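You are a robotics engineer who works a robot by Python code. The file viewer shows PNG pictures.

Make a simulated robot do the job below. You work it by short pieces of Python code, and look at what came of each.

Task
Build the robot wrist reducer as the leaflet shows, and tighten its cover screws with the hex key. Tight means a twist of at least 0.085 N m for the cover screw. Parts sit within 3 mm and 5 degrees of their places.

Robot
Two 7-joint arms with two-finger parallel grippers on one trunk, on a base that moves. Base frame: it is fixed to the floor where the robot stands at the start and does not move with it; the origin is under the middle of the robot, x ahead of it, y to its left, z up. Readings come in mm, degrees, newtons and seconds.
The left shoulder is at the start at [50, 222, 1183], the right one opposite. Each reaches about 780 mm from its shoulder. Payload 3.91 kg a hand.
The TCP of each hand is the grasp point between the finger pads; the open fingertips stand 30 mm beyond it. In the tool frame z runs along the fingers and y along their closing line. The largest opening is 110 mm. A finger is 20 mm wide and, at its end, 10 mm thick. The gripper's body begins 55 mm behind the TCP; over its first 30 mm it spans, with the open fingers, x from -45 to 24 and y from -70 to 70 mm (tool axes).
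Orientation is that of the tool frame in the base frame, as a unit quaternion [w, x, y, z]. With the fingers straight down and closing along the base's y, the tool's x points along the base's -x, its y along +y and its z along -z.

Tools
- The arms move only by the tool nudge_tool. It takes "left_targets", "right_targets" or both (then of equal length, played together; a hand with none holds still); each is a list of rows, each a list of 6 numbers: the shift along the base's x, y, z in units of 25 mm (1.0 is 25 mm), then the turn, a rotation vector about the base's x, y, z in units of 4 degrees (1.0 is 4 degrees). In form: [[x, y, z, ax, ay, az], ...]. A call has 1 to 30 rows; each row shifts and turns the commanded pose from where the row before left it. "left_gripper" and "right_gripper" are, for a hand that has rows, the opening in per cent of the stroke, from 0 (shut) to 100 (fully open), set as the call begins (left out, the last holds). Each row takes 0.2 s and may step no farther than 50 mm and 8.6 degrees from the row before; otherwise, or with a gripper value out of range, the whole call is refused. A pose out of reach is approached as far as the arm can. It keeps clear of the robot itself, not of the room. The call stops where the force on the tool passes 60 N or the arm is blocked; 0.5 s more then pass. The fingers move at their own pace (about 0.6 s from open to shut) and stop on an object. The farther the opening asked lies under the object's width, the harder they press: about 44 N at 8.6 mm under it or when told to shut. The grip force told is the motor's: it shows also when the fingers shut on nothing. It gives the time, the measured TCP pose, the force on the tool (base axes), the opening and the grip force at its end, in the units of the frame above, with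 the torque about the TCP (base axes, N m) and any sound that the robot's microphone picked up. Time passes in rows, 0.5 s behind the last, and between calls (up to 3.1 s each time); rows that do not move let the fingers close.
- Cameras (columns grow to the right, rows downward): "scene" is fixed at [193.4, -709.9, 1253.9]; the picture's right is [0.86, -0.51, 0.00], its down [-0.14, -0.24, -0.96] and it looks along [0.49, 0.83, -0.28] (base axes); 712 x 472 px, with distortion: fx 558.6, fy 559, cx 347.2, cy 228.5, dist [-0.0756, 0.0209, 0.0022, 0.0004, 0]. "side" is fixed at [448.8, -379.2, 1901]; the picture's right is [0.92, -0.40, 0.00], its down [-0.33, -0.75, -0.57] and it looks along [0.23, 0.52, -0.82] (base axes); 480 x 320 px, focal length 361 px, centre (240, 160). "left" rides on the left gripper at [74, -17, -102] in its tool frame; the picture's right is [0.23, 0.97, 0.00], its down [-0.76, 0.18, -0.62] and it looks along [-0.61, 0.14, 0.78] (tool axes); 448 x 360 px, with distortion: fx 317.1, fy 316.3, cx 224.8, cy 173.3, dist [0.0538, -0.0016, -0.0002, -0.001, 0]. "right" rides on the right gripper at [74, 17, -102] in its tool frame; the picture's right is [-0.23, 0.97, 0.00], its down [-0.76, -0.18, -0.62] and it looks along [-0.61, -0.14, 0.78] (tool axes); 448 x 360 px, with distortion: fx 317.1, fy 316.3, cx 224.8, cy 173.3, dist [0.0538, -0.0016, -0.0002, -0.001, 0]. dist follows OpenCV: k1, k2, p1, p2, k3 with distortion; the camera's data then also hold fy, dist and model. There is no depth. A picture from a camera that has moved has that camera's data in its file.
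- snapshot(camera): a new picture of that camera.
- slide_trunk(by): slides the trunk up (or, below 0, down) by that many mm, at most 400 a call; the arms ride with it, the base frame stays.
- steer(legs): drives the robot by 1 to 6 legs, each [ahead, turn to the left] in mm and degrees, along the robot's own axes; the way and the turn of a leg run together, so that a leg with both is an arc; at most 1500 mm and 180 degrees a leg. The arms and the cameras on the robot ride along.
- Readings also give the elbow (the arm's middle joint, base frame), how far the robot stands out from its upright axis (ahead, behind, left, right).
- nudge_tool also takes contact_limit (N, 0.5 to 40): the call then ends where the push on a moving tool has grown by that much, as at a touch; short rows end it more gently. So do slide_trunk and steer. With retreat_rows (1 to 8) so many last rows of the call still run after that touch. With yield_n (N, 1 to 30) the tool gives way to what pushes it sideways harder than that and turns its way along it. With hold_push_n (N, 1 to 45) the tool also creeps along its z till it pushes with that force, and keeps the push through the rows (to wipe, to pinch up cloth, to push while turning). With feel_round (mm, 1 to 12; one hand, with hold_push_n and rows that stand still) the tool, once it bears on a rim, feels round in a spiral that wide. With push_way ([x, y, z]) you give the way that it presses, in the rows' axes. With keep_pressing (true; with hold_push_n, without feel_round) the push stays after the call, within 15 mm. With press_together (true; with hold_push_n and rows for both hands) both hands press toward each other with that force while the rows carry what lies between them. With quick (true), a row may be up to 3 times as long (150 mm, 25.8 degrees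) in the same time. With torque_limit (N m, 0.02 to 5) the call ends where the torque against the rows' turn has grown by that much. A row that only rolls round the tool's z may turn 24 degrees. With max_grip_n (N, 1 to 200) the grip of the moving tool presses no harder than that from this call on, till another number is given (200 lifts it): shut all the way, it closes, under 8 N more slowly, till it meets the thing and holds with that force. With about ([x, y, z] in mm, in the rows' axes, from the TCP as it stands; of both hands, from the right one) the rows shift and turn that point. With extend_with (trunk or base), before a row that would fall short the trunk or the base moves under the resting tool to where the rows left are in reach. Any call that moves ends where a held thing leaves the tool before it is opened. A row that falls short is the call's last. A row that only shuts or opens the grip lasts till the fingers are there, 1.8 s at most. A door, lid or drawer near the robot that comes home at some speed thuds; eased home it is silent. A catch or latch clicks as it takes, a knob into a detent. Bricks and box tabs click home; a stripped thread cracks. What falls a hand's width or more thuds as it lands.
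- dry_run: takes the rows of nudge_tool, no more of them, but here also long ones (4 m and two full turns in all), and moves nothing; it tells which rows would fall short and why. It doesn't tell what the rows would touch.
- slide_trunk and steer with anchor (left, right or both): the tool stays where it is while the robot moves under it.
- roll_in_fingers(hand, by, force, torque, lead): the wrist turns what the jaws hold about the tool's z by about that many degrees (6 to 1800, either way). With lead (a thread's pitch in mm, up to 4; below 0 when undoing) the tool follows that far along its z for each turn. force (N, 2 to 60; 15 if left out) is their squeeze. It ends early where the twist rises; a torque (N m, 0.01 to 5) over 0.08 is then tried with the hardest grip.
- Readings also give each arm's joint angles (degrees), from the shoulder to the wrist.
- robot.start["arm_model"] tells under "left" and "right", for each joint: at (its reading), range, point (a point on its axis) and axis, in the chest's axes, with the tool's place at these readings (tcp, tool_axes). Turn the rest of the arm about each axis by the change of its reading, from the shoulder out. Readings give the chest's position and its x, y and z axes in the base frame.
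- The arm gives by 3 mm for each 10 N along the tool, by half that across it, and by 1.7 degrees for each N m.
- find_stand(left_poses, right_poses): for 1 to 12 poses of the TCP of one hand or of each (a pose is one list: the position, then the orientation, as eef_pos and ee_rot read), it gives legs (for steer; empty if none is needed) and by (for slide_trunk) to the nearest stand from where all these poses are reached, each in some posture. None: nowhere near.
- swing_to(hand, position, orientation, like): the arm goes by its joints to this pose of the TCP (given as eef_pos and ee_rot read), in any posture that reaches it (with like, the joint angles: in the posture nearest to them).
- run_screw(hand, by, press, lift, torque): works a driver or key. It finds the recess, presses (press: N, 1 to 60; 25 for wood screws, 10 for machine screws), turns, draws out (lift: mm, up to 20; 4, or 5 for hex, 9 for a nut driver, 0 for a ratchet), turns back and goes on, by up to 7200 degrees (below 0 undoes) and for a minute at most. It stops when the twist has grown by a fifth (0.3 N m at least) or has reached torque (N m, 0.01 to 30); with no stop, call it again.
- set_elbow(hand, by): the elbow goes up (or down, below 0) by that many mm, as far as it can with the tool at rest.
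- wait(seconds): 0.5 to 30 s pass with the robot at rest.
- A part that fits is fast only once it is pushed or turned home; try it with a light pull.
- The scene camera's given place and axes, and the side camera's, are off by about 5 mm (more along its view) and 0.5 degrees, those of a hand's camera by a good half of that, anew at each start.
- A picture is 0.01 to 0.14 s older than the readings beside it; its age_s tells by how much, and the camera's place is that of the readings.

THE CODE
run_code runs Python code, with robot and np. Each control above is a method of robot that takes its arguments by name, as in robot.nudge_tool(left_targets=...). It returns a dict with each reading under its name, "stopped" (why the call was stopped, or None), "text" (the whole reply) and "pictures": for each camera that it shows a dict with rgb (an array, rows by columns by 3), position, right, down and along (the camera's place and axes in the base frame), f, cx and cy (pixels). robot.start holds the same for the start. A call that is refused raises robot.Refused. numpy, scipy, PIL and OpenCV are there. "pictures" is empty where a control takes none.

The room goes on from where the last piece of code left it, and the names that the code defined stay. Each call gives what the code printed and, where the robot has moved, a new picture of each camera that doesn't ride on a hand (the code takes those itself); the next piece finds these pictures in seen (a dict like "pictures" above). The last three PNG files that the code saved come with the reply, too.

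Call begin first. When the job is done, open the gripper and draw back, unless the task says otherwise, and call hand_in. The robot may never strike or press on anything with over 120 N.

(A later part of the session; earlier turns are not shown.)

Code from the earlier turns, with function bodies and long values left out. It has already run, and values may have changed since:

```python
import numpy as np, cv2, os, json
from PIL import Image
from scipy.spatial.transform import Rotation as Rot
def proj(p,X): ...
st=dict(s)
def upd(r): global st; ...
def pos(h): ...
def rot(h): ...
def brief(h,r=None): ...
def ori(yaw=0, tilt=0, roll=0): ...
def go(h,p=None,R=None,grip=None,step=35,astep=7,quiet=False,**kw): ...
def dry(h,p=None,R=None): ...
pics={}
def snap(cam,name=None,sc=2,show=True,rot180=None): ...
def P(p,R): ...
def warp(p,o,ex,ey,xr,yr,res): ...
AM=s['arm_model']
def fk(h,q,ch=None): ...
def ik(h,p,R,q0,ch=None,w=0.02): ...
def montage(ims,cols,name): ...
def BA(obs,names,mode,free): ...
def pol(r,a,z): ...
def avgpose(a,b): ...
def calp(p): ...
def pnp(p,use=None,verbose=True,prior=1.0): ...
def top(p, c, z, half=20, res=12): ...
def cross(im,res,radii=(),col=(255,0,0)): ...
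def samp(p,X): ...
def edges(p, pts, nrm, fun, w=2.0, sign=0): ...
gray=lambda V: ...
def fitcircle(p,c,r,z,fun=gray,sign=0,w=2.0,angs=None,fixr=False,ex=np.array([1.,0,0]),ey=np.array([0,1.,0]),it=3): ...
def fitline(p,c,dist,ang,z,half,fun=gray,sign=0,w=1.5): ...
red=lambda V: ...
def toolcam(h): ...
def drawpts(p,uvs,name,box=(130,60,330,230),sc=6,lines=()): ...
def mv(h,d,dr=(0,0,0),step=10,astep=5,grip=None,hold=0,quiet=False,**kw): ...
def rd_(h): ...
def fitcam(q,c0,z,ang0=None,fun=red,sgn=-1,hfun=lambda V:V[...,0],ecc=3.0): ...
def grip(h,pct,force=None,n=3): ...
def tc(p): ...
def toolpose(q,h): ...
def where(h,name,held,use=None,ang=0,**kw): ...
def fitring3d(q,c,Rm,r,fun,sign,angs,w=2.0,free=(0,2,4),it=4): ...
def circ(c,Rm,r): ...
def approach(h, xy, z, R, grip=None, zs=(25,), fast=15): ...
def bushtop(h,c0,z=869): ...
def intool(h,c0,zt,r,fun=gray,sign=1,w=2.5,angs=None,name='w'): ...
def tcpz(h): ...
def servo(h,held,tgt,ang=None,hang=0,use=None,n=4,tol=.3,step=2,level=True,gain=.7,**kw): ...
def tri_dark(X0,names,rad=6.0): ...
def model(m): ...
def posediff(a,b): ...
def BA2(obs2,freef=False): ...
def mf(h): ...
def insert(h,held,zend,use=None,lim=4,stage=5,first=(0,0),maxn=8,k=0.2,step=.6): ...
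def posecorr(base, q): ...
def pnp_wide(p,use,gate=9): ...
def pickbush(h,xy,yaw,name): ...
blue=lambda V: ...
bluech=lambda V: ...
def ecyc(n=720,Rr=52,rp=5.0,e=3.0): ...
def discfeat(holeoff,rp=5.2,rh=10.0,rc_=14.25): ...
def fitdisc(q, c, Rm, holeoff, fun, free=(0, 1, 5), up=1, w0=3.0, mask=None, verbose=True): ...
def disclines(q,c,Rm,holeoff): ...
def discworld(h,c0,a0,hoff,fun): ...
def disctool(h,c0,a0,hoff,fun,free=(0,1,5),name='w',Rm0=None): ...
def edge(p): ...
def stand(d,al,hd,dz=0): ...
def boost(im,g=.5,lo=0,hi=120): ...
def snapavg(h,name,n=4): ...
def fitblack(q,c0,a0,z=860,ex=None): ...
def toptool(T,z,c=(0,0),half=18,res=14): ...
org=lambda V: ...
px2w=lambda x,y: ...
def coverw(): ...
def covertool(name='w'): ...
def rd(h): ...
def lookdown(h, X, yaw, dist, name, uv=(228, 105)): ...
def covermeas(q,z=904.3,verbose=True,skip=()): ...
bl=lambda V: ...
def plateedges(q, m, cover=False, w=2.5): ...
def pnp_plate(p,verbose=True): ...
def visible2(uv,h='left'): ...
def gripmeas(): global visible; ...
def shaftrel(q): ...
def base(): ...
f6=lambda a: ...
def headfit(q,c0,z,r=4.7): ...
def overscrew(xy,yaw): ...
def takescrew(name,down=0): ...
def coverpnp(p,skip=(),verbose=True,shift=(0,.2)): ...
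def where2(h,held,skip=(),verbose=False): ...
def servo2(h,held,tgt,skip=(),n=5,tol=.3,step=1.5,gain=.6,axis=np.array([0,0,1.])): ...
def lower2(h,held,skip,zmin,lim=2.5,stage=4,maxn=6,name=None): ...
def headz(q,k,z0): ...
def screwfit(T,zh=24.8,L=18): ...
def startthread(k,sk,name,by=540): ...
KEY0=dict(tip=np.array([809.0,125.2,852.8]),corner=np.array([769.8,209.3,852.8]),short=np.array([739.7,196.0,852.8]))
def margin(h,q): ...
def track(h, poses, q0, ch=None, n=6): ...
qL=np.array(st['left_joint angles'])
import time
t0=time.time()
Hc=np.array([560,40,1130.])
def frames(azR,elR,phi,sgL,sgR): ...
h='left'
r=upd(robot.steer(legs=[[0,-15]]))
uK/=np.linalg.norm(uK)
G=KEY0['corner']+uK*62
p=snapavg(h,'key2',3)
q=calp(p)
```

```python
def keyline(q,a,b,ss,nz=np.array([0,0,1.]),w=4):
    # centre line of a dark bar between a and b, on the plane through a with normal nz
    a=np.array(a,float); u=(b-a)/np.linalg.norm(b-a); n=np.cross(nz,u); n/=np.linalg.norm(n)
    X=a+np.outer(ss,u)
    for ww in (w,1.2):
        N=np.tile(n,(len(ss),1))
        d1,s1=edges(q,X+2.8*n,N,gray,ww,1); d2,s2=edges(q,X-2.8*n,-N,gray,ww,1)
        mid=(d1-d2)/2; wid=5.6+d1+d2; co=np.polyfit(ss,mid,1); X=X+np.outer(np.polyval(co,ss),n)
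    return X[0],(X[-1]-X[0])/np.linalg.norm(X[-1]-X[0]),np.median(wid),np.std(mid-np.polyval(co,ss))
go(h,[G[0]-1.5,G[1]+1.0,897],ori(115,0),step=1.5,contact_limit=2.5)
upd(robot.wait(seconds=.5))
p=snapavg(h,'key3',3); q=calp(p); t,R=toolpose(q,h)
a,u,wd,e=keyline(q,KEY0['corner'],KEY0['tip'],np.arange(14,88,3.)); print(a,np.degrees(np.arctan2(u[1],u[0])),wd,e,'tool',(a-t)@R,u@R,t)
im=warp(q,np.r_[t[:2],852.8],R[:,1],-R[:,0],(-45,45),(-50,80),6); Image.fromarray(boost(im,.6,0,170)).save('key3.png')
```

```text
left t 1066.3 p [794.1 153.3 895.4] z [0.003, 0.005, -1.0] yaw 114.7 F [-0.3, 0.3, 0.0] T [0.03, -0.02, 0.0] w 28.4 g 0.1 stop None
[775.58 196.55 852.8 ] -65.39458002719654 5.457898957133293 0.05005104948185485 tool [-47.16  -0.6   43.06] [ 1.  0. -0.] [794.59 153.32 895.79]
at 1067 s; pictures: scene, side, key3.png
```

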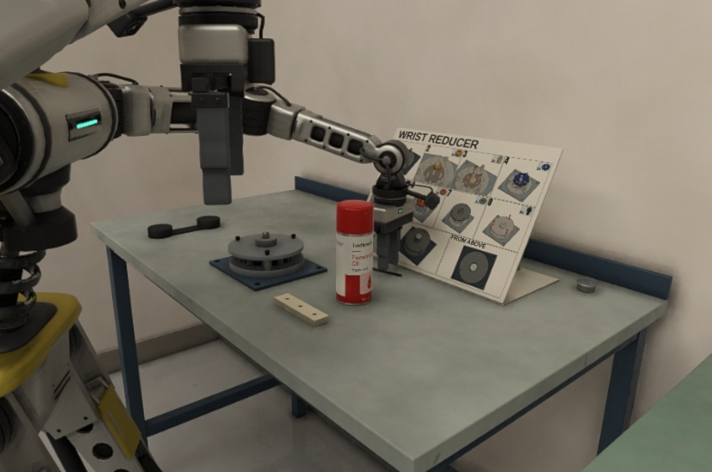

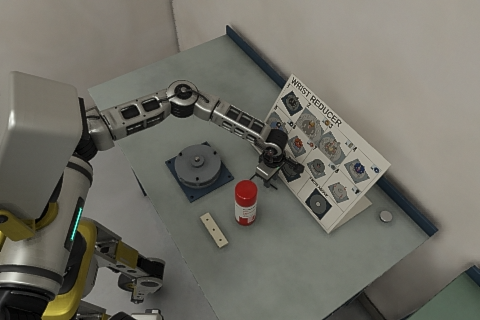

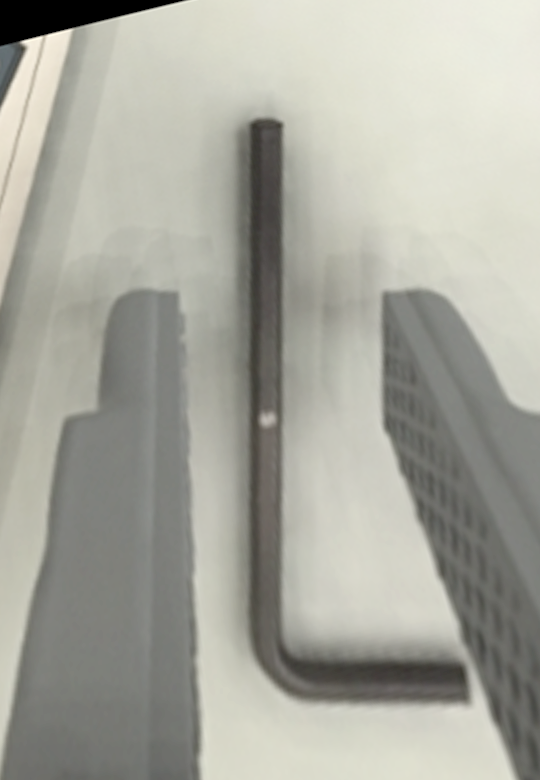

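```python
KEY0=dict(tip=t+R@np.array([30,-.6,43.]),corner=t+R@np.array([-63.5,-.6,43.]),short=t+R@np.array([-63.5,33,43.])); print(KEY0)
grip(h,16,n=3)
r=mv(h,np.r_[(R@np.array([0,-.6,0]))[:2],-11],step=.8,contact_limit=2.5)
r=mv(h,(0,0,-6),step=.25,contact_limit=2.5); upd(robot.wait(seconds=.5)); print(mf(h)); brief(h)
p=snapavg(h,'key4',3); q=calp(p); t,R=toolpose(q,h)
a,u,wd,e=keyline(q,KEY0['corner'],KEY0['tip'],np.arange(68,90,2.),w=2); print('tool',(a-t)@R,u@R,t,wd)
drawpts(q,[],'key4.png',box=(150,40,310,230),sc=5)
```

```text
{'tip': array([807.89, 126.48, 852.76]), 'corner': array([768.72, 211.38, 852.87]), 'short': array([738.22, 197.31, 852.69])}
left t 1067.8 p [794.1 153.2 895.7] z [0.004, 0.002, -1.0] yaw 114.7 F [0.7, -0.1, -0.1] T [0.02, 0.0, -0.04] w 17.5 g 0.0 stop None
left t 1070.9 p [793.8 152.4 884.3] z [0.004, 0.002, -1.0] yaw 114.7 F [0.2, 0.1, 0.0] T [0.04, -0.03, 0.0] w 17.5 g 0.0 stop None
left t 1076.0 p [795.1 153.2 881.3] z [0.004, 0.002, -1.0] yaw 114.7 F [-0.2, -0.4, 0.4] T [0.01, 0.03, 0.01] w 17.5 g 0.1 stop None
[-0.03  0.61  1.01]
left t 1076.5 p [795.2 153.2 881.3] z [0.004, 0.002, -1.0] yaw 114.7 F [0.3, -0.2, 1.3] T [-0.02, 0.03, 0.0] w 17.5 g 0.1 stop None
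tool [ 4.08  0.3  27.85] [1. 0. 0.] [795.55 153.35 880.63] 5.371169133074581
at 1076 s; pictures: scene, side, key4.png
```

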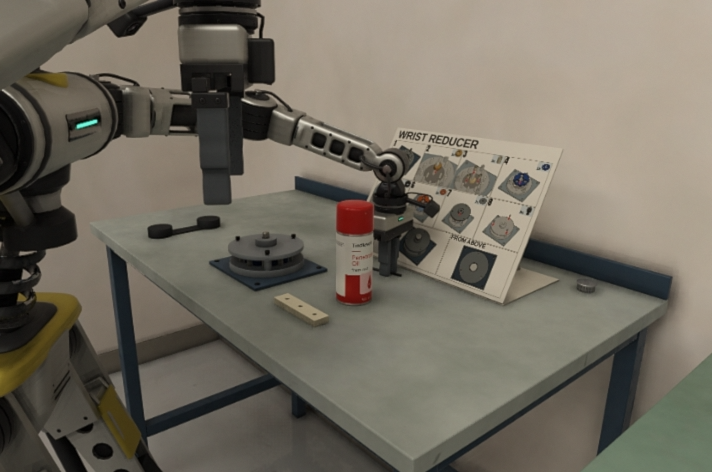

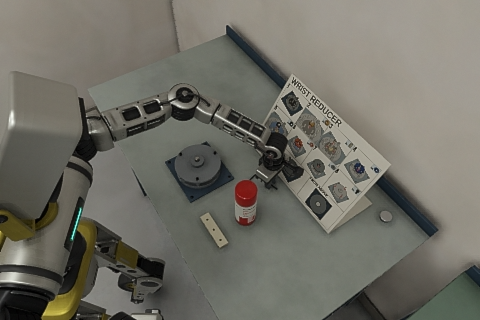

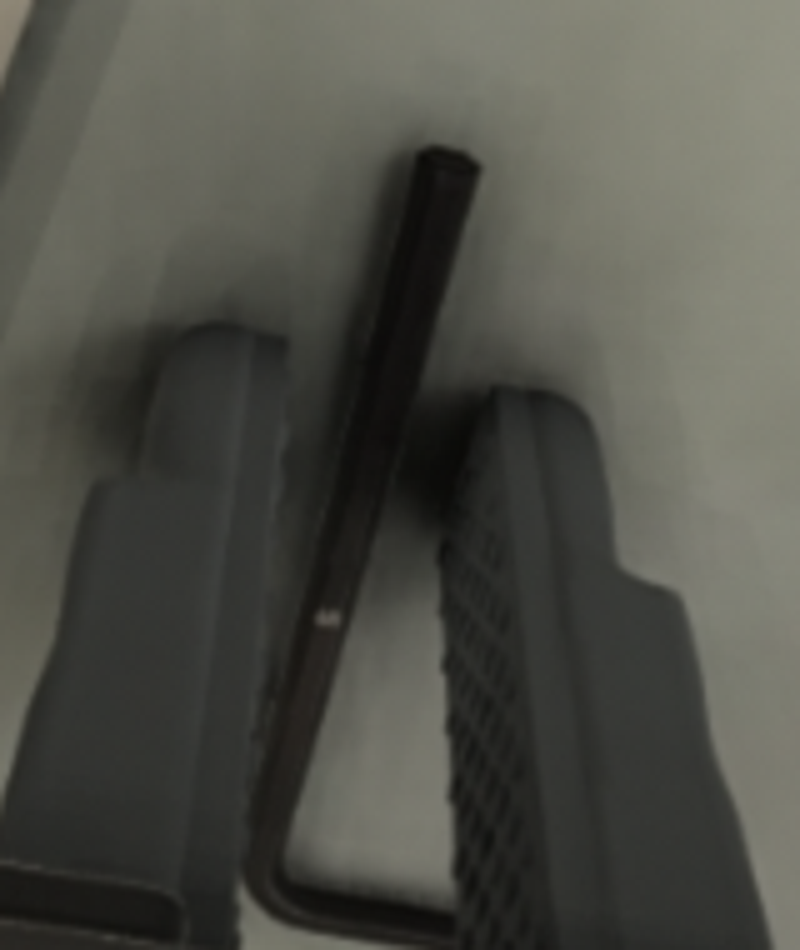

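```python
print(st['text'][-400:])
grip(h,0,7,n=10); grip(h,0,25,n=3); print(mf(h))
a1=drawpts(snapavg(h,'key5',2),[],None,box=(150,40,310,240),sc=4)
KEYPICK=(pos(h).copy(),rot(h).copy())
mv(h,(0,0,12),step=.8,contact_limit=5); upd(robot.wait(seconds=1))
a2=drawpts(snapavg(h,'key6',2),[],None,box=(150,40,310,240),sc=4)
montage([boost(a1,.6,0,170),boost(a2,.6,0,170)],2,'key6.png'); brief(h)
```

```text
ht_grip_width: 109.6
right_grasp_force: 0.1
right_joint angles: [113.8, 63.5, -76.8, 120.2, -61.6, 113.0, -116.1]
right_elbow: [125.4, -402.0, 1248.1]
trunk travel left (down, up): [-427.0, 55.0]
robot x, y, heading: [154.0, 109.2, -24.7]
stands out: [655.0, 293.0, 449.0, 545.0]
chest position: [156.6, 110.9, 1182.0]
chest axes: [[0.9084, -0.418, 0.0001], [0.418, 0.9084, 0.0], [-0.0001, 0.0, 1.0]]
left t 1079.4 p [794.9 153.1 881.3] z [0.004, 0.002, -1.0] yaw 114.7 F [0.5, 0.3, 0.0] T [0.02, 0.0, -0.01] w 5.0 g 10.0 stop None
left t 1080.1 p [794.9 153.1 881.3] z [0.004, 0.002, -1.0] yaw 114.7 F [-0.5, -0.7, -0.3] T [0.01, 0.0, 0.0] w 4.8 g 24.3 stop None
[0.01 0.08 0.18]
left t 1083.4 p [795.2 152.3 890.9] z [0.004, 0.002, -1.0] yaw 114.7 F [-0.1, 0.0, 0.2] T [-0.02, 0.02, -0.02] w 4.8 g 24.2 stop None
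left t 1084.4 p [795.2 152.3 890.9] z [0.004, 0.002, -1.0] yaw 114.7 F [0.6, -0.3, -1.5] T [0.05, 0.02, 0.0] w 4.8 g 24.1 stop None
at 1084 s; pictures: scene, side, key6.png
```

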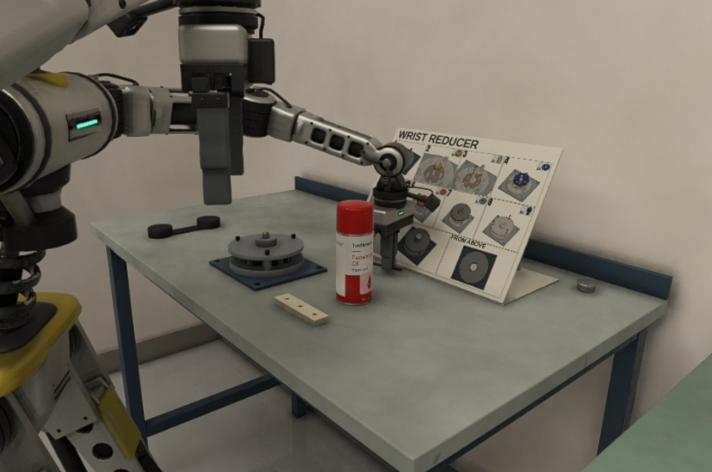

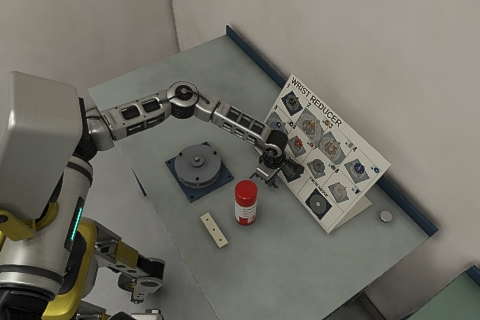

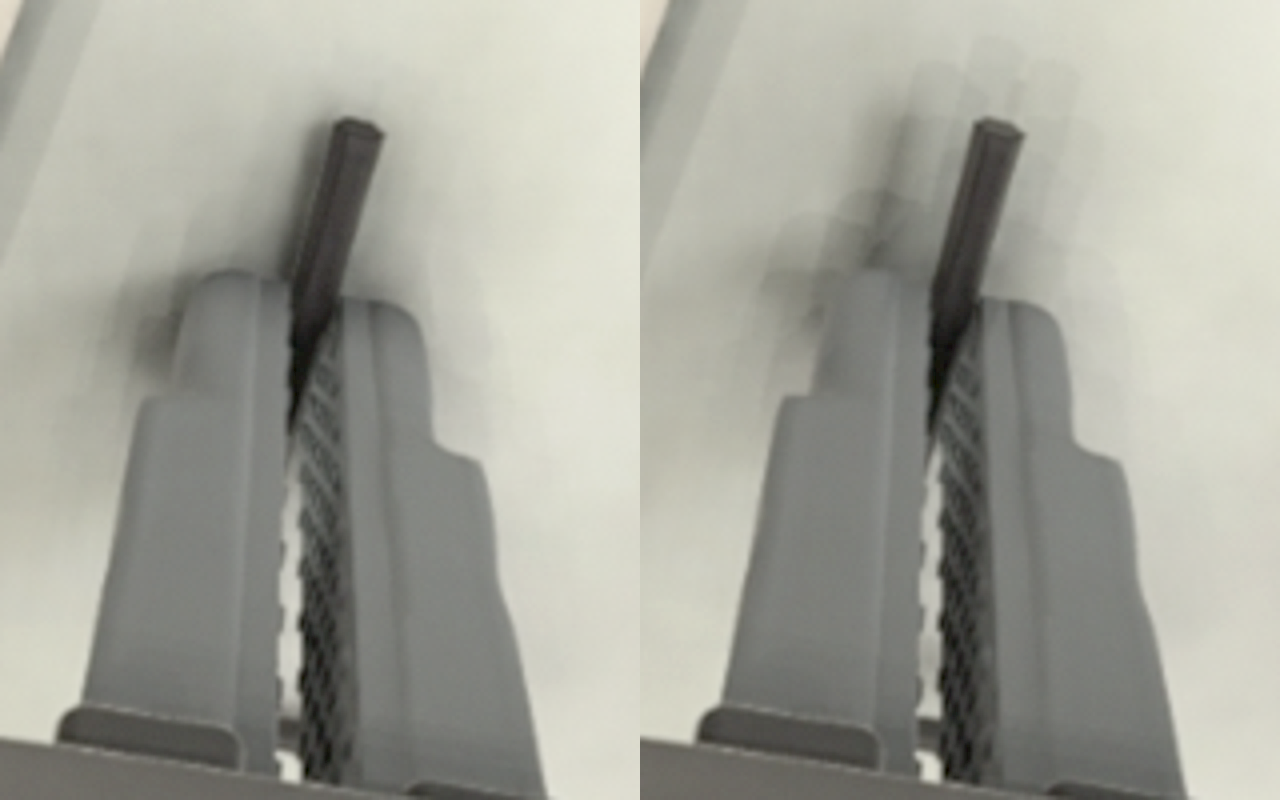

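```python
upd(robot.wait(seconds=8))
p7=snapavg(h,'key7',2); a3=drawpts(p7,[],None,box=(150,40,310,240),sc=4)
def tipuv(p):
    g=p['rgb'].astype(float).mean(2)[60:100,220:260]; m=np.clip((np.median(g)*.6-g),0,None); ys,xs=np.mgrid[60:100,220:260]
    return round((m*xs).sum()/m.sum(),2),round((m*ys).sum()/m.sum(),2)
print(tipuv(pics['key6']),tipuv(p7))
go(h,[790,158,960],step=4,quiet=True,contact_limit=5); go(h,[770,175,1120],step=10)
hd=-24.7; B=np.array([154.,109.2]); f_=np.array([np.cos(np.radians(hd)),np.sin(np.radians(hd))])
for dist,lat,z,az in ((430,0,1130,-110),(430,-40,1150,-110),(430,-40,1150,-90),(470,-40,1150,-100)):
    Hc=np.r_[B+dist*f_+lat*np.array([-f_[1],f_[0]]),z]
    yl=hd+az+360
    RL=ori(yl,90); pL=Hc-RL[:,2]*27.5
    a=track('left',[(np.array([640,60,1180.]),ori((115+yl)/2,20)),(pL+[0,0,30],ori(yl,50)),(pL,RL)],st['left_joint angles'])
    yR=yl-270
    b=track('right',[(Hc+[0,0,50],ori(yR,0))],st['right_joint angles'])
    b2=track('right',[(Hc+[0,0,50],ori(yR+179,0))],st['right_joint angles'])
    print(Hc,yl,a,'\n   R',yR,b,b2)
```

```text
(np.float64(235.01), np.float64(85.6)) (np.float64(235.02), np.float64(85.58))
left t 1100.2 p [ 770.  176. 1121.] z [0.004, 0.002, -1.0] yaw 114.7 F [-0.3, -0.3, -0.1] T [-0.01, 0.02, -0.01] w 4.8 g 24.8 stop None
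[ 544.66  -70.48 1130.  ] 225.3 (array([ 81.62,  39.49, -87.34,  85.83,  -4.7 ,  63.66,  86.49]), np.float64(4.584469779697059), np.float64(0.00352573513800006)) 
   R -44.69999999999999 (array([113.51,  11.42, -85.97,  79.47, -68.51, 102.25, -88.79]), np.float64(5.0248807133643965), np.float64(0.0027431758810404234)) (array([  99.74,    8.23,  -65.66,  117.84,  -88.53,  115.  , -172.  ]), np.float64(1.4210854715202004e-14), np.float64(223.70152676209605))
[ 527.94 -106.82 1150.  ] 225.3 (array([ 82.46,  34.12, -84.86,  85.31,  -6.52,  59.1 ,  90.43]), np.float64(4.584469779697059), np.float64(0.003607734131982023)) 
   R -44.69999999999999 (array([115.1 ,  17.6 , -84.8 ,  82.28, -67.3 , 105.2 , -91.16]), np.float64(4.186320399616108), np.float64(0.0022748311364112614)) (array([ 101.2 ,   13.73,  -62.62,  120.53,  -83.59,  115.  , -172.  ]), np.float64(1.4210854715202004e-14), np.float64(228.94823413529295))
[ 527.94 -106.82 1150.  ] 245.3 (array([ 75.28,  44.21, -77.6 , 106.48, -18.13,  29.64,  99.87]), np.float64(6.5857180302416936), np.float64(0.005623421825256318)) 
   R -24.69999999999999 (array([ 113.65,   17.46,  -82.73,   82.28,  -68.75,  106.53, -110.6 ]), np.float64(4.0107202762602725), np.float64(0.0024828040996570863)) (array([ 160.86,   -0.15, -147.  ,   95.01, -164.  ,  -59.34, -155.44]), np.float64(1.4210854715202004e-14), np.float64(199.79199148984517))
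[ 564.28 -123.54 1150.  ] 235.3 (array([ 80.34,  34.85, -81.58,  84.63,  -9.85,  50.97,  92.68]), np.float64(5.548390533324223), np.float64(0.003978579057875876)) 
   R -34.69999999999999 (array([ 113.21,   13.63,  -84.8 ,   70.89,  -71.46,  106.94, -108.91]), np.float64(4.041377765481926), np.float64(0.0036545324766983174)) (array([ 144.78,    4.87, -147.  ,   76.19, -164.  ,  -71.36, -148.73]), np.float64(1.4210854715202004e-14), np.float64(197.68412352698525))
at 1100 s; pictures: scene, side
```

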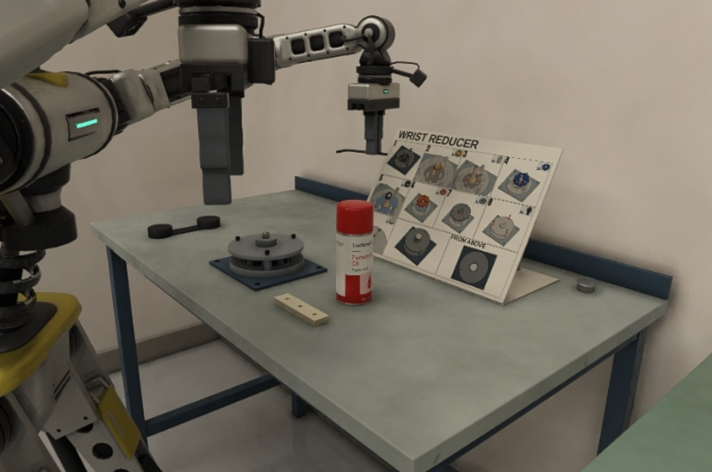

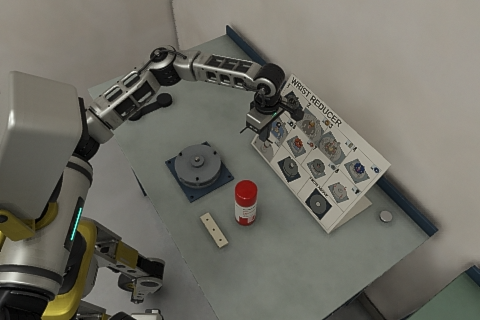

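```python
def hopose(Hc,azR,elR,phi):
    RL,RR=frames(azR,elR,phi,1,-1); return RL,RR,Hc-RL[:,2]*27.5
for dist,lat,z,azR,elR,phi in ((450,-40,1160,-15,60,25),(450,-40,1160,5,55,35),(450,-40,1160,20,45,55),(470,-40,1160,-5,50,40)):
    Hc=np.r_[B+dist*f_+lat*np.array([-f_[1],f_[0]]),z]
    RL,RR,pL=hopose(Hc,azR,elR,phi)
    a=track('left',[(np.array([640,40,1170.]),ori(180,15)),(pL,RL)],st['left_joint angles'],n=5)
    b=track('right',[(Hc-RR[:,2]*130,RR),(Hc-RR[:,2]*50,RR)],st['right_joint angles'],n=4)
    camL=pL+RL@np.array([74,-17,-102]); 
    print(Hc,(azR,elR,phi),'zL',RL[:,2],'cam',camL,'wrist',pL-190*RL[:,2],'\n   L',a,'\n   R',b,'camR dir',RR[:,0],'short dir in R',RL[:,1]@RR)
```

```text
[ 546.11 -115.18 1160.  ] (-15, 60, 25) zL [-0.59 -0.78 -0.21] cam [ 646.98  -13.26 1115.58] wrist [ 674.03   54.62 1205.96] 
   L (array([ 89.13,  35.85, -84.33,  88.38, -20.53,  52.46,  78.73]), np.float64(10.221168254211719), np.float64(0.0038101855174436667)) 
   R (array([118.08,  27.77, -83.9 , 109.24, -88.82,  90.74, -81.96]), np.float64(6.945656000755591), np.float64(0.002129246626380721)) camR dir [-0.65  0.61 -0.45] short dir in R [-1.  0. -0.]
[ 546.11 -115.18 1160.  ] (5, 55, 35) zL [-0.4  -0.86 -0.33] cam [ 627.55    8.22 1134.  ] wrist [ 632.39   71.21 1231.56] 
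   L (array([ 97.08,  40.67, -90.06, 100.26, -32.31,  37.51,  94.24]), np.float64(10.221168254211719), np.float64(0.004624089509760701)) 
   R (array([112.56,  36.9 , -79.25, 115.35, -90.47,  81.77, -92.55]), np.float64(8.347016087587306), np.float64(0.001731519088559219)) camR dir [-0.72  0.51 -0.47] short dir in R [-1.  0. -0.]
[ 546.11 -115.18 1160.  ] (20, 45, 55) zL [-0.35 -0.74 -0.58] cam [ 629.12    8.9  1175.79] wrist [ 621.83   45.14 1285.98] 
   L (array([108.84,  34.78, -95.8 ,  95.78, -40.97,  47.89, 108.08]), np.float64(10.221168254211719), np.float64(0.004725450352557682)) 
   R (array([106.29,  47.62, -76.68, 121.75, -91.89,  67.47, -89.36]), np.float64(10.97150200225937), np.float64(0.0031318499778293586)) camR dir [-0.66  0.63 -0.41] short dir in R [-1.  0.  0.]
[ 564.28 -123.54 1160.  ] (-5, 50, 40) zL [-0.56 -0.72 -0.41] cam [ 674.85  -22.66 1148.45] wrist [ 685.5    33.11 1249.87] 
   L (array([ 96.52,  30.65, -87.23,  80.34, -28.72,  60.31,  81.54]), np.float64(10.221168254211719), np.float64(0.0030772260627205286)) 
   R (array([113.84,  34.65, -82.53, 116.58, -99.  ,  82.15, -74.68]), np.float64(9.448679511021894), np.float64(0.0030448699543508895)) camR dir [-0.53  0.69 -0.49] short dir in R [-1. -0.  0.]
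at 1100 s; pictures: none, as the robot has not moved
```

```python
Hc=np.array([546.,-115,1160]); RL,RR,pL=hopose(Hc,-15,60,25)
print(dry('left',[640,40,1170.],ori(180,15)))
go('left',[640,40,1170.],ori(180,15),step=12,astep=4)
print(dry('left',pL,RL))
go('left',pL,RL,step=10,astep=4); print(st['left_joint angles'])
print(dry('right',Hc-RR[:,2]*160,RR))
```

```text
every row is in reach
left t 1104.1 p [ 639.5   39.5 1168.8] z [-0.266, 0.001, -0.964] yaw -179.4 F [1.3, -0.3, -0.3] T [0.02, -0.06, -0.02] w 4.8 g 24.2 stop None
every row is in reach
left t 1108.1 p [ 562.8  -91.9 1165.5] z [-0.587, -0.782, -0.21] yaw -133.2 F [0.3, -0.7, 0.4] T [-0.01, -0.04, 0.01] w 4.8 g 24.4 stop None
[87.3, 35.8, -82.8, 88.3, -22.1, 52.7, 78.8]
every row is in reach
at 1108 s; pictures: scene, side
```

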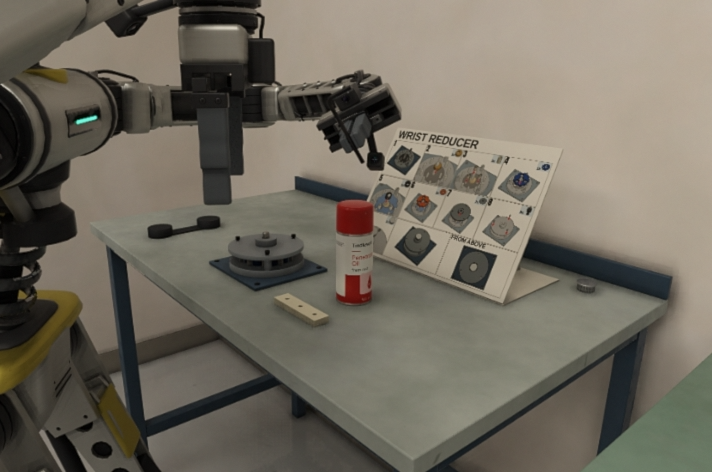

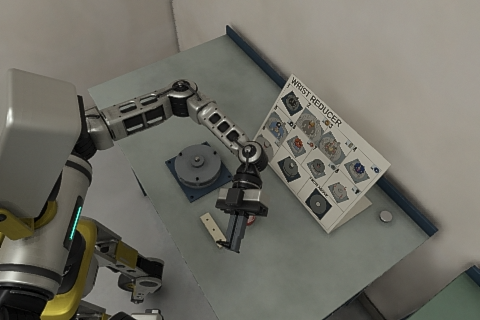

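```python
RLm=rot('left'); d=RLm[:,0]; Hm=pos('left')+RLm@np.array([0,.2,27.7])
yR=-RLm[:,2]; RRm=np.c_[np.cross(yR,d),yR,d]
go('right',Hm-d*190,RRm,step=12,astep=4,grip=30,quiet=True)
go('right',Hm-d*125,RRm,step=4,contact_limit=3)
upd(robot.wait(seconds=.5))
pr=snapavg('right','ho0',3); qr=calp(pr)
KL=np.array([[29.5,.2,27.7],[-64,.2,27.7],[-64,33.5,27.7]])   # tip, corner, short tip in the left tool frame
Kw=pos('left')+KL@rot('left').T
print((Kw-pos('right'))@rot('right'))
drawpts(qr,proj(qr,Kw),'ho0.png',box=(100,30,350,240),sc=4,lines=[proj(qr,Kw)])
pl=snap('left','ho0l',sc=2)
```

```text
right t 1116.2 p [ 486.4  -99.7 1268.3] z [0.486, -0.131, -0.864] yaw -36.8 F [0.3, 0.0, 0.5] T [0.04, 0.02, 0.01] w 33.5 g 0.2 stop None
[[  2.21   1.45 154.94]
 [  2.26   1.54  61.44]
 [-31.04   1.4   61.42]]
at 1117 s; pictures: scene, side, ho0.png, ho0l.png
```

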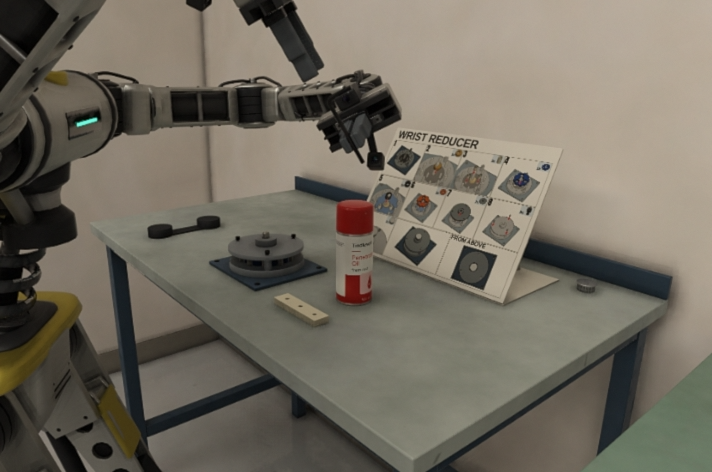

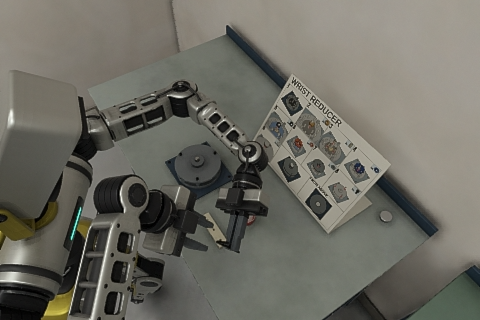

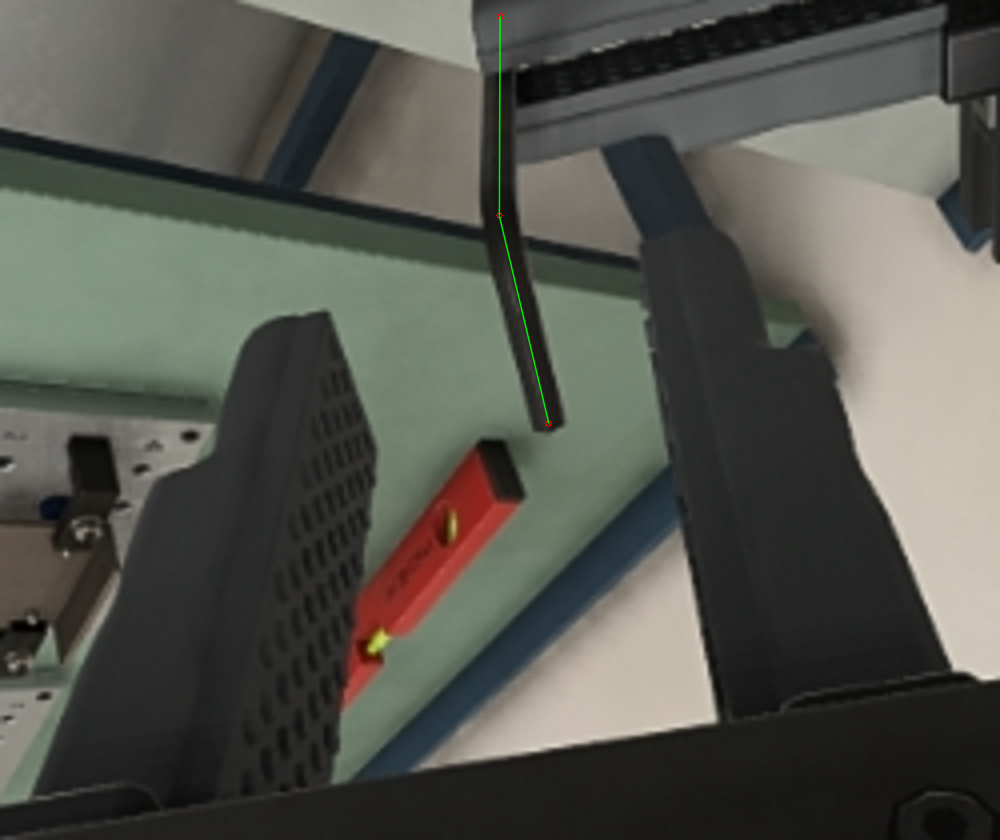

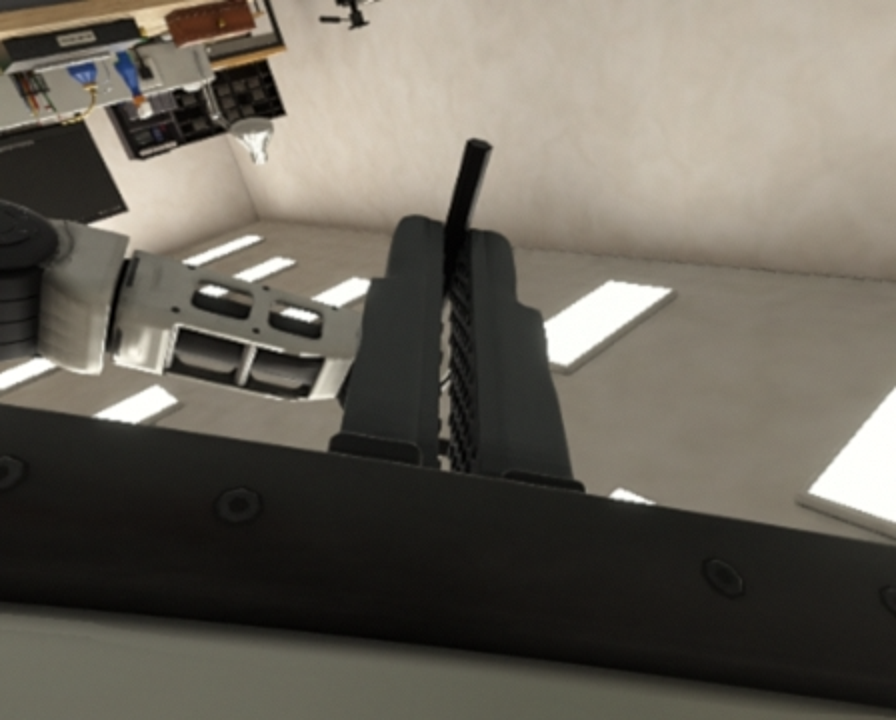

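```python
def keyinR():
    Kw=pos('left')+KL@rot('left').T; return (Kw-pos('right'))@rot('right')
def alignR(zc,step=2,tol=.3,n=4):
    for i in range(n):
        K=keyinR(); RLm=rot('left'); yR=-RLm[:,2]; Rt=np.c_[np.cross(yR,RLm[:,0]),yR,RLm[:,0]]
        dr=Rot.from_matrix(Rt@rot('right').T).as_rotvec(degrees=True)
        Kc=pos('left')+RLm@KL[1]; dp=Kc-Rt[:,2]*zc-pos('right')
        print(K[:2].round(2).tolist(),dr.round(2))
        if np.linalg.norm((dp@Rt)[:2])<tol and abs(dp@Rt[:,2])<1.5 and np.linalg.norm(dr)<.5: break
        g=1 if np.linalg.norm(dp)>3 else .7
        r=mv('right',dp*g,dr*.7*(np.linalg.norm(dr)>.4),step=step if g==1 else .4,hold=2,quiet=True,contact_limit=3)
        if r['stopped']: print(r['stopped']); break
grip('right',22,n=2)
alignR(10,n=1); alignR(-14,step=1.2,n=5)
pr=snapavg('right','ho1',3); qr=calp(pr); Kw=pos('left')+KL@rot('left').T
print(keyinR())
drawpts(qr,proj(qr,Kw),'ho1.png',box=(130,30,320,240),sc=5,lines=[proj(qr,Kw)])
pl=snap('left','ho1l',sc=2)
```

```text
right t 1117.5 p [ 486.3  -99.7 1268. ] z [0.486, -0.132, -0.864] yaw -36.9 F [0.1, -0.5, 0.6] T [0.03, -0.01, 0.04] w 25.3 g 0.1 stop None
[[2.08, 1.72, 154.41], [2.09, 1.77, 60.91]] [ 0.03  0.   -0.1 ]
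[[-1.15, -0.81, 104.23], [-1.08, -0.54, 10.73]] [-0.04  0.04 -0.24]
[[0.95, 0.69, 79.72], [1.0, 0.79, -13.78]] [ 0.06 -0.02 -0.25]
[[-0.36, -0.19, 79.04], [-0.3, -0.1, -14.46]] [ 0.06 -0.02 -0.25]
[[-0.36, -0.19, 79.04], [-0.3, -0.1, -14.46]] [ 0.06 -0.02 -0.25]
[[1.12, -0.61, 78.85], [1.18, -0.52, -14.65]] [ 0.06 -0.02 -0.25]
[[ -1.46  -0.42  80.51]
 [ -1.46  -0.37 -12.99]
 [-34.76  -0.43 -12.99]]
at 1132 s; pictures: scene, side, ho1.png, ho1l.png
```

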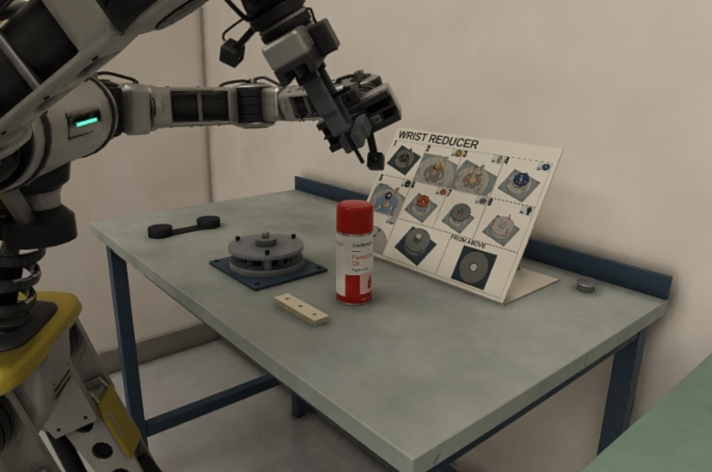

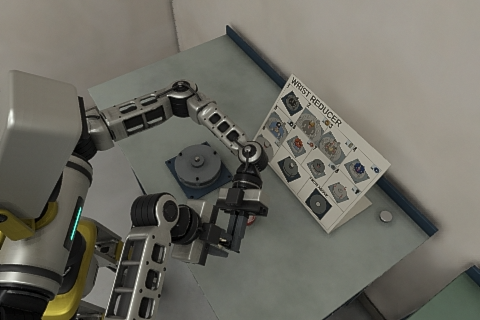

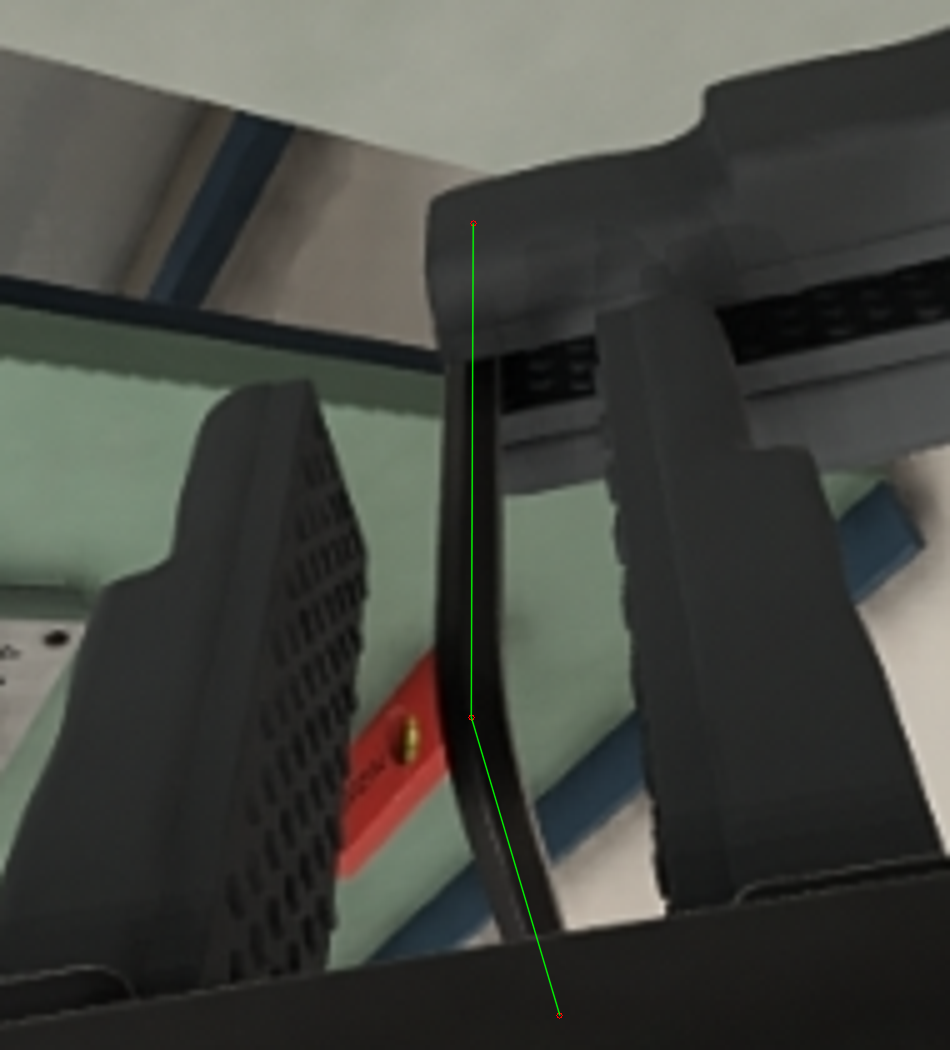

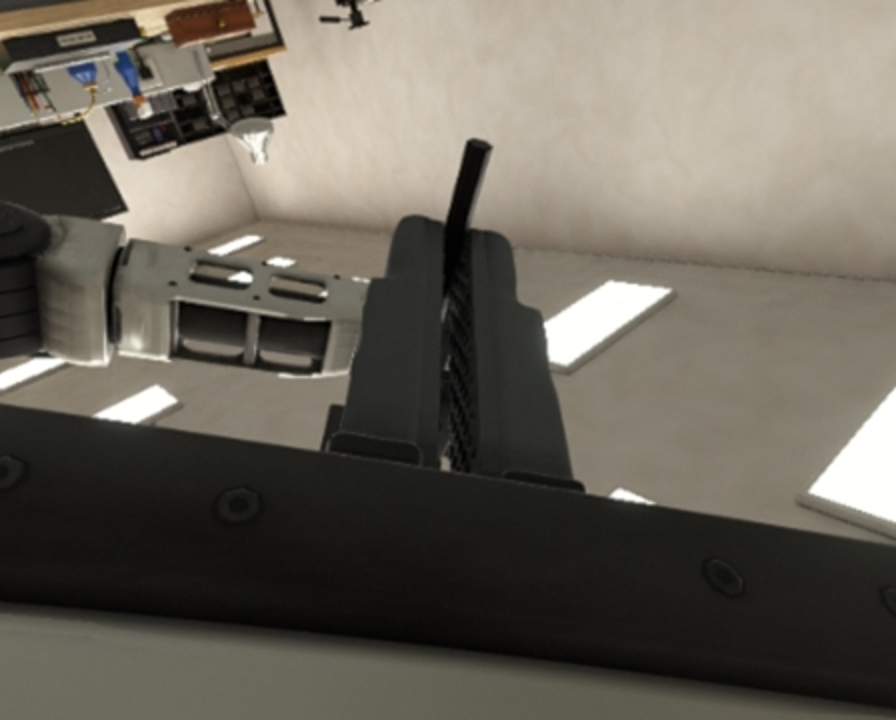

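```python
for i in range(10):
    K=keyinR(); e=K[:2,:2].mean(0); print(e.round(2),K[1,2].round(1))
    if abs(e[0])<.35 and abs(e[1])<.6: break
    dd=np.clip(e*.4,-.4,.4)
    mv('right',rot('right')@np.r_[dd,0],step=.2,hold=2,quiet=True)
print(keyinR())
```

```text
[-1.46 -0.39] -13.0
[-1.59 -0.47] -13.1
[-0.7  -0.03] -12.6
[-0.1 -0.7] -12.9
[-0.27 -0.7 ] -12.9
[-0.17 -0.64] -12.8
[-0.17 -0.64] -12.8
[0.61 1.24] -14.0
[1.03 0.32] -12.2
[-0.33  1.36] -11.5
[[ -0.25   1.62  81.52]
 [ -0.24   1.67 -11.98]
 [-33.54   1.61 -11.98]]
at 1142 s; pictures: scene, side
```

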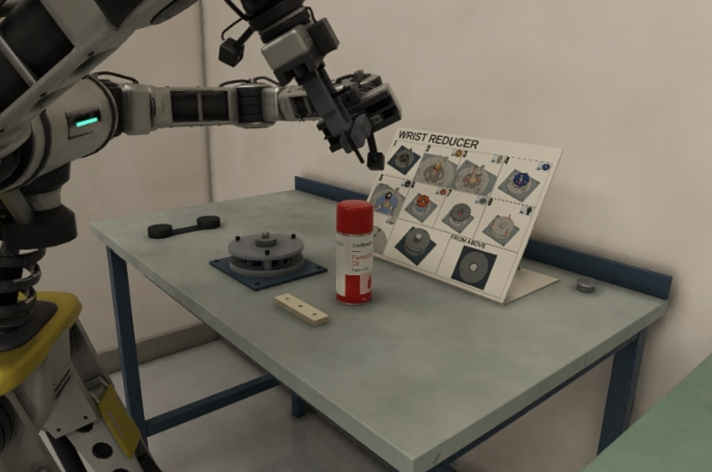

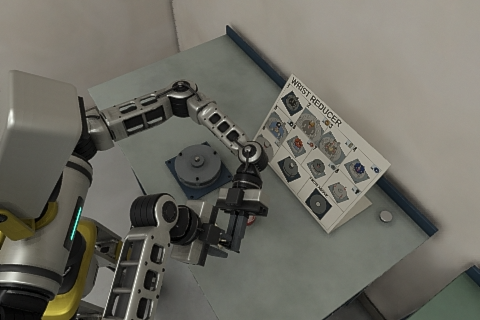

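```python
ok=False
for i in range(14):
    upd(robot.wait(seconds=.5))
    K=keyinR(); e=K[:2,:2].mean(0); print(e.round(2),K[1,2].round(1))
    if abs(e[0])<.5 and -1.0<e[1]<.5: ok=True; break
    dd=np.clip((e-[0,-.2])*.35,-.4,.4)
    mv('right',rot('right')@np.r_[dd,0],step=.2,hold=1,quiet=True)
if ok:
    grip('right',9,n=3); print(keyinR()[:2])
    grip('right',0,7,n=10); print(mf('right'),keyinR()[:2])
    grip('right',0,200,n=4); print(mf('right'),keyinR()[:2])
    HO=dict(pL=pos('left').copy(),RL=rot('left').copy(),pR=pos('right').copy(),RR=rot('right').copy())
    pr=snapavg('right','ho2',3); drawpts(pr,[],'ho2.png',box=(130,30,320,240),sc=4)
```

```text
[-0.33  1.55] -12.0
[-0.28  1.53] -11.9
[-0.64  0.58] -13.1
[ 0.14 -0.26] -14.5
right t 1148.3 p [ 521.8 -106.5 1203.9] z [0.486, -0.131, -0.864] yaw -36.8 F [0.4, 0.1, 0.4] T [0.0, 0.0, 0.06] w 11.4 g 0.1 stop None
[[ -0.16  -0.3   80.88]
 [ -0.1   -0.2  -12.62]]
right t 1150.9 p [ 522.8 -106.9 1204.4] z [0.487, -0.129, -0.864] yaw -37.0 F [-0.5, -0.7, -0.1] T [-0.08, 0.04, -0.02] w 4.9 g 10.3 stop None
[-0.26 -0.41  0.18] [[  0.73  -0.49  80.85]
 [  0.95  -0.48 -12.65]]
right t 1151.8 p [ 522.7 -106.9 1204.4] z [0.487, -0.13, -0.864] yaw -37.0 F [-1.0, -0.7, -0.8] T [-0.03, 0.05, -0.04] w 4.3 g 44.3 stop None
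[-0.15 -0.37 -0.13] [[  0.8   -0.49  80.91]
 [  0.89  -0.51 -12.59]]
at 1152 s; pictures: scene, side, ho2.png
```

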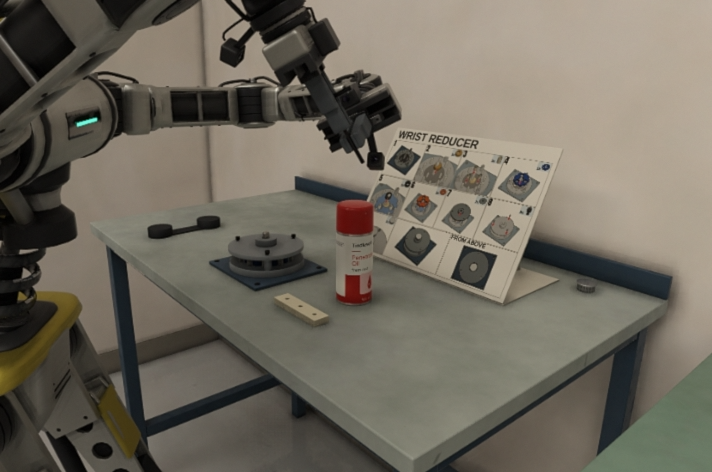

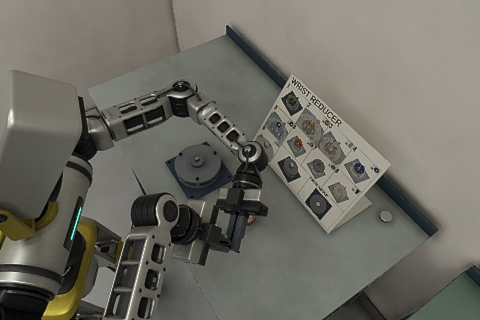

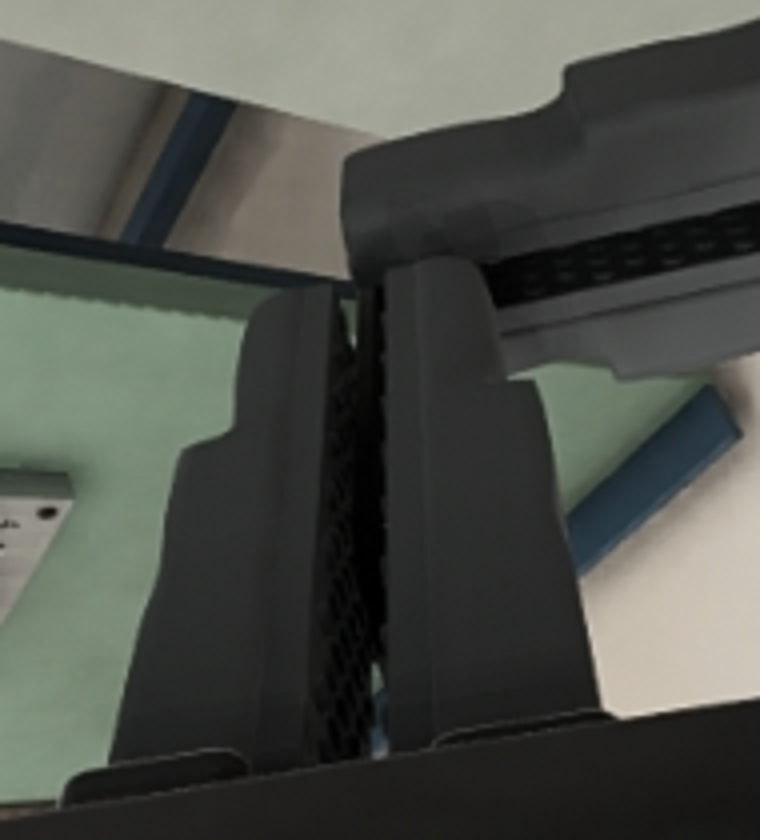

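```python
grip('left',20,n=3); brief('right')
mv('left',-rot('left')[:,2]*12,step=1.5,contact_limit=4,quiet=True)
mv('left',-rot('left')[:,2]*15,step=3,grip=100)
upd(robot.wait(seconds=.5))
pl=snapavg('left','ho3l',4); pr=snapavg('right','ho3r',4)
ql=calp(pl); ax=np.array([[0,0,z] for z in (-13,30,81.)])@rot('right').T+pos('right')
drawpts(ql,proj(ql,ax),'ho3l.png',box=(130,10,330,230),sc=5,lines=[proj(ql,ax)])
Tr=tc(pr); axt=np.array([[0,0,z] for z in (-13,30,81.)])
drawpts(Tr,proj(Tr,axt),'ho3r.png',box=(180,50,270,150),sc=9,lines=[proj(Tr,axt)])
```

```text
left t 1152.8 p [ 563.   -91.7 1165.3] z [-0.589, -0.78, -0.212] yaw -133.4 F [0.0, -0.3, -0.3] T [0.0, 0.04, -0.01] w 21.6 g 0.1 stop None
right t 1152.8 p [ 522.8 -106.9 1204.3] z [0.487, -0.129, -0.864] yaw -37.0 F [-0.8, -1.2, 0.5] T [-0.03, 0.01, 0.0] w 4.3 g 43.9 stop None
left t 1156.0 p [ 578.9  -73.1 1172.2] z [-0.589, -0.78, -0.212] yaw -133.4 F [0.2, -0.4, -0.7] T [0.01, 0.03, 0.01] w 109.8 g 0.1 stop None
at 1157 s; pictures: scene, side, ho3l.png, ho3r.png
```

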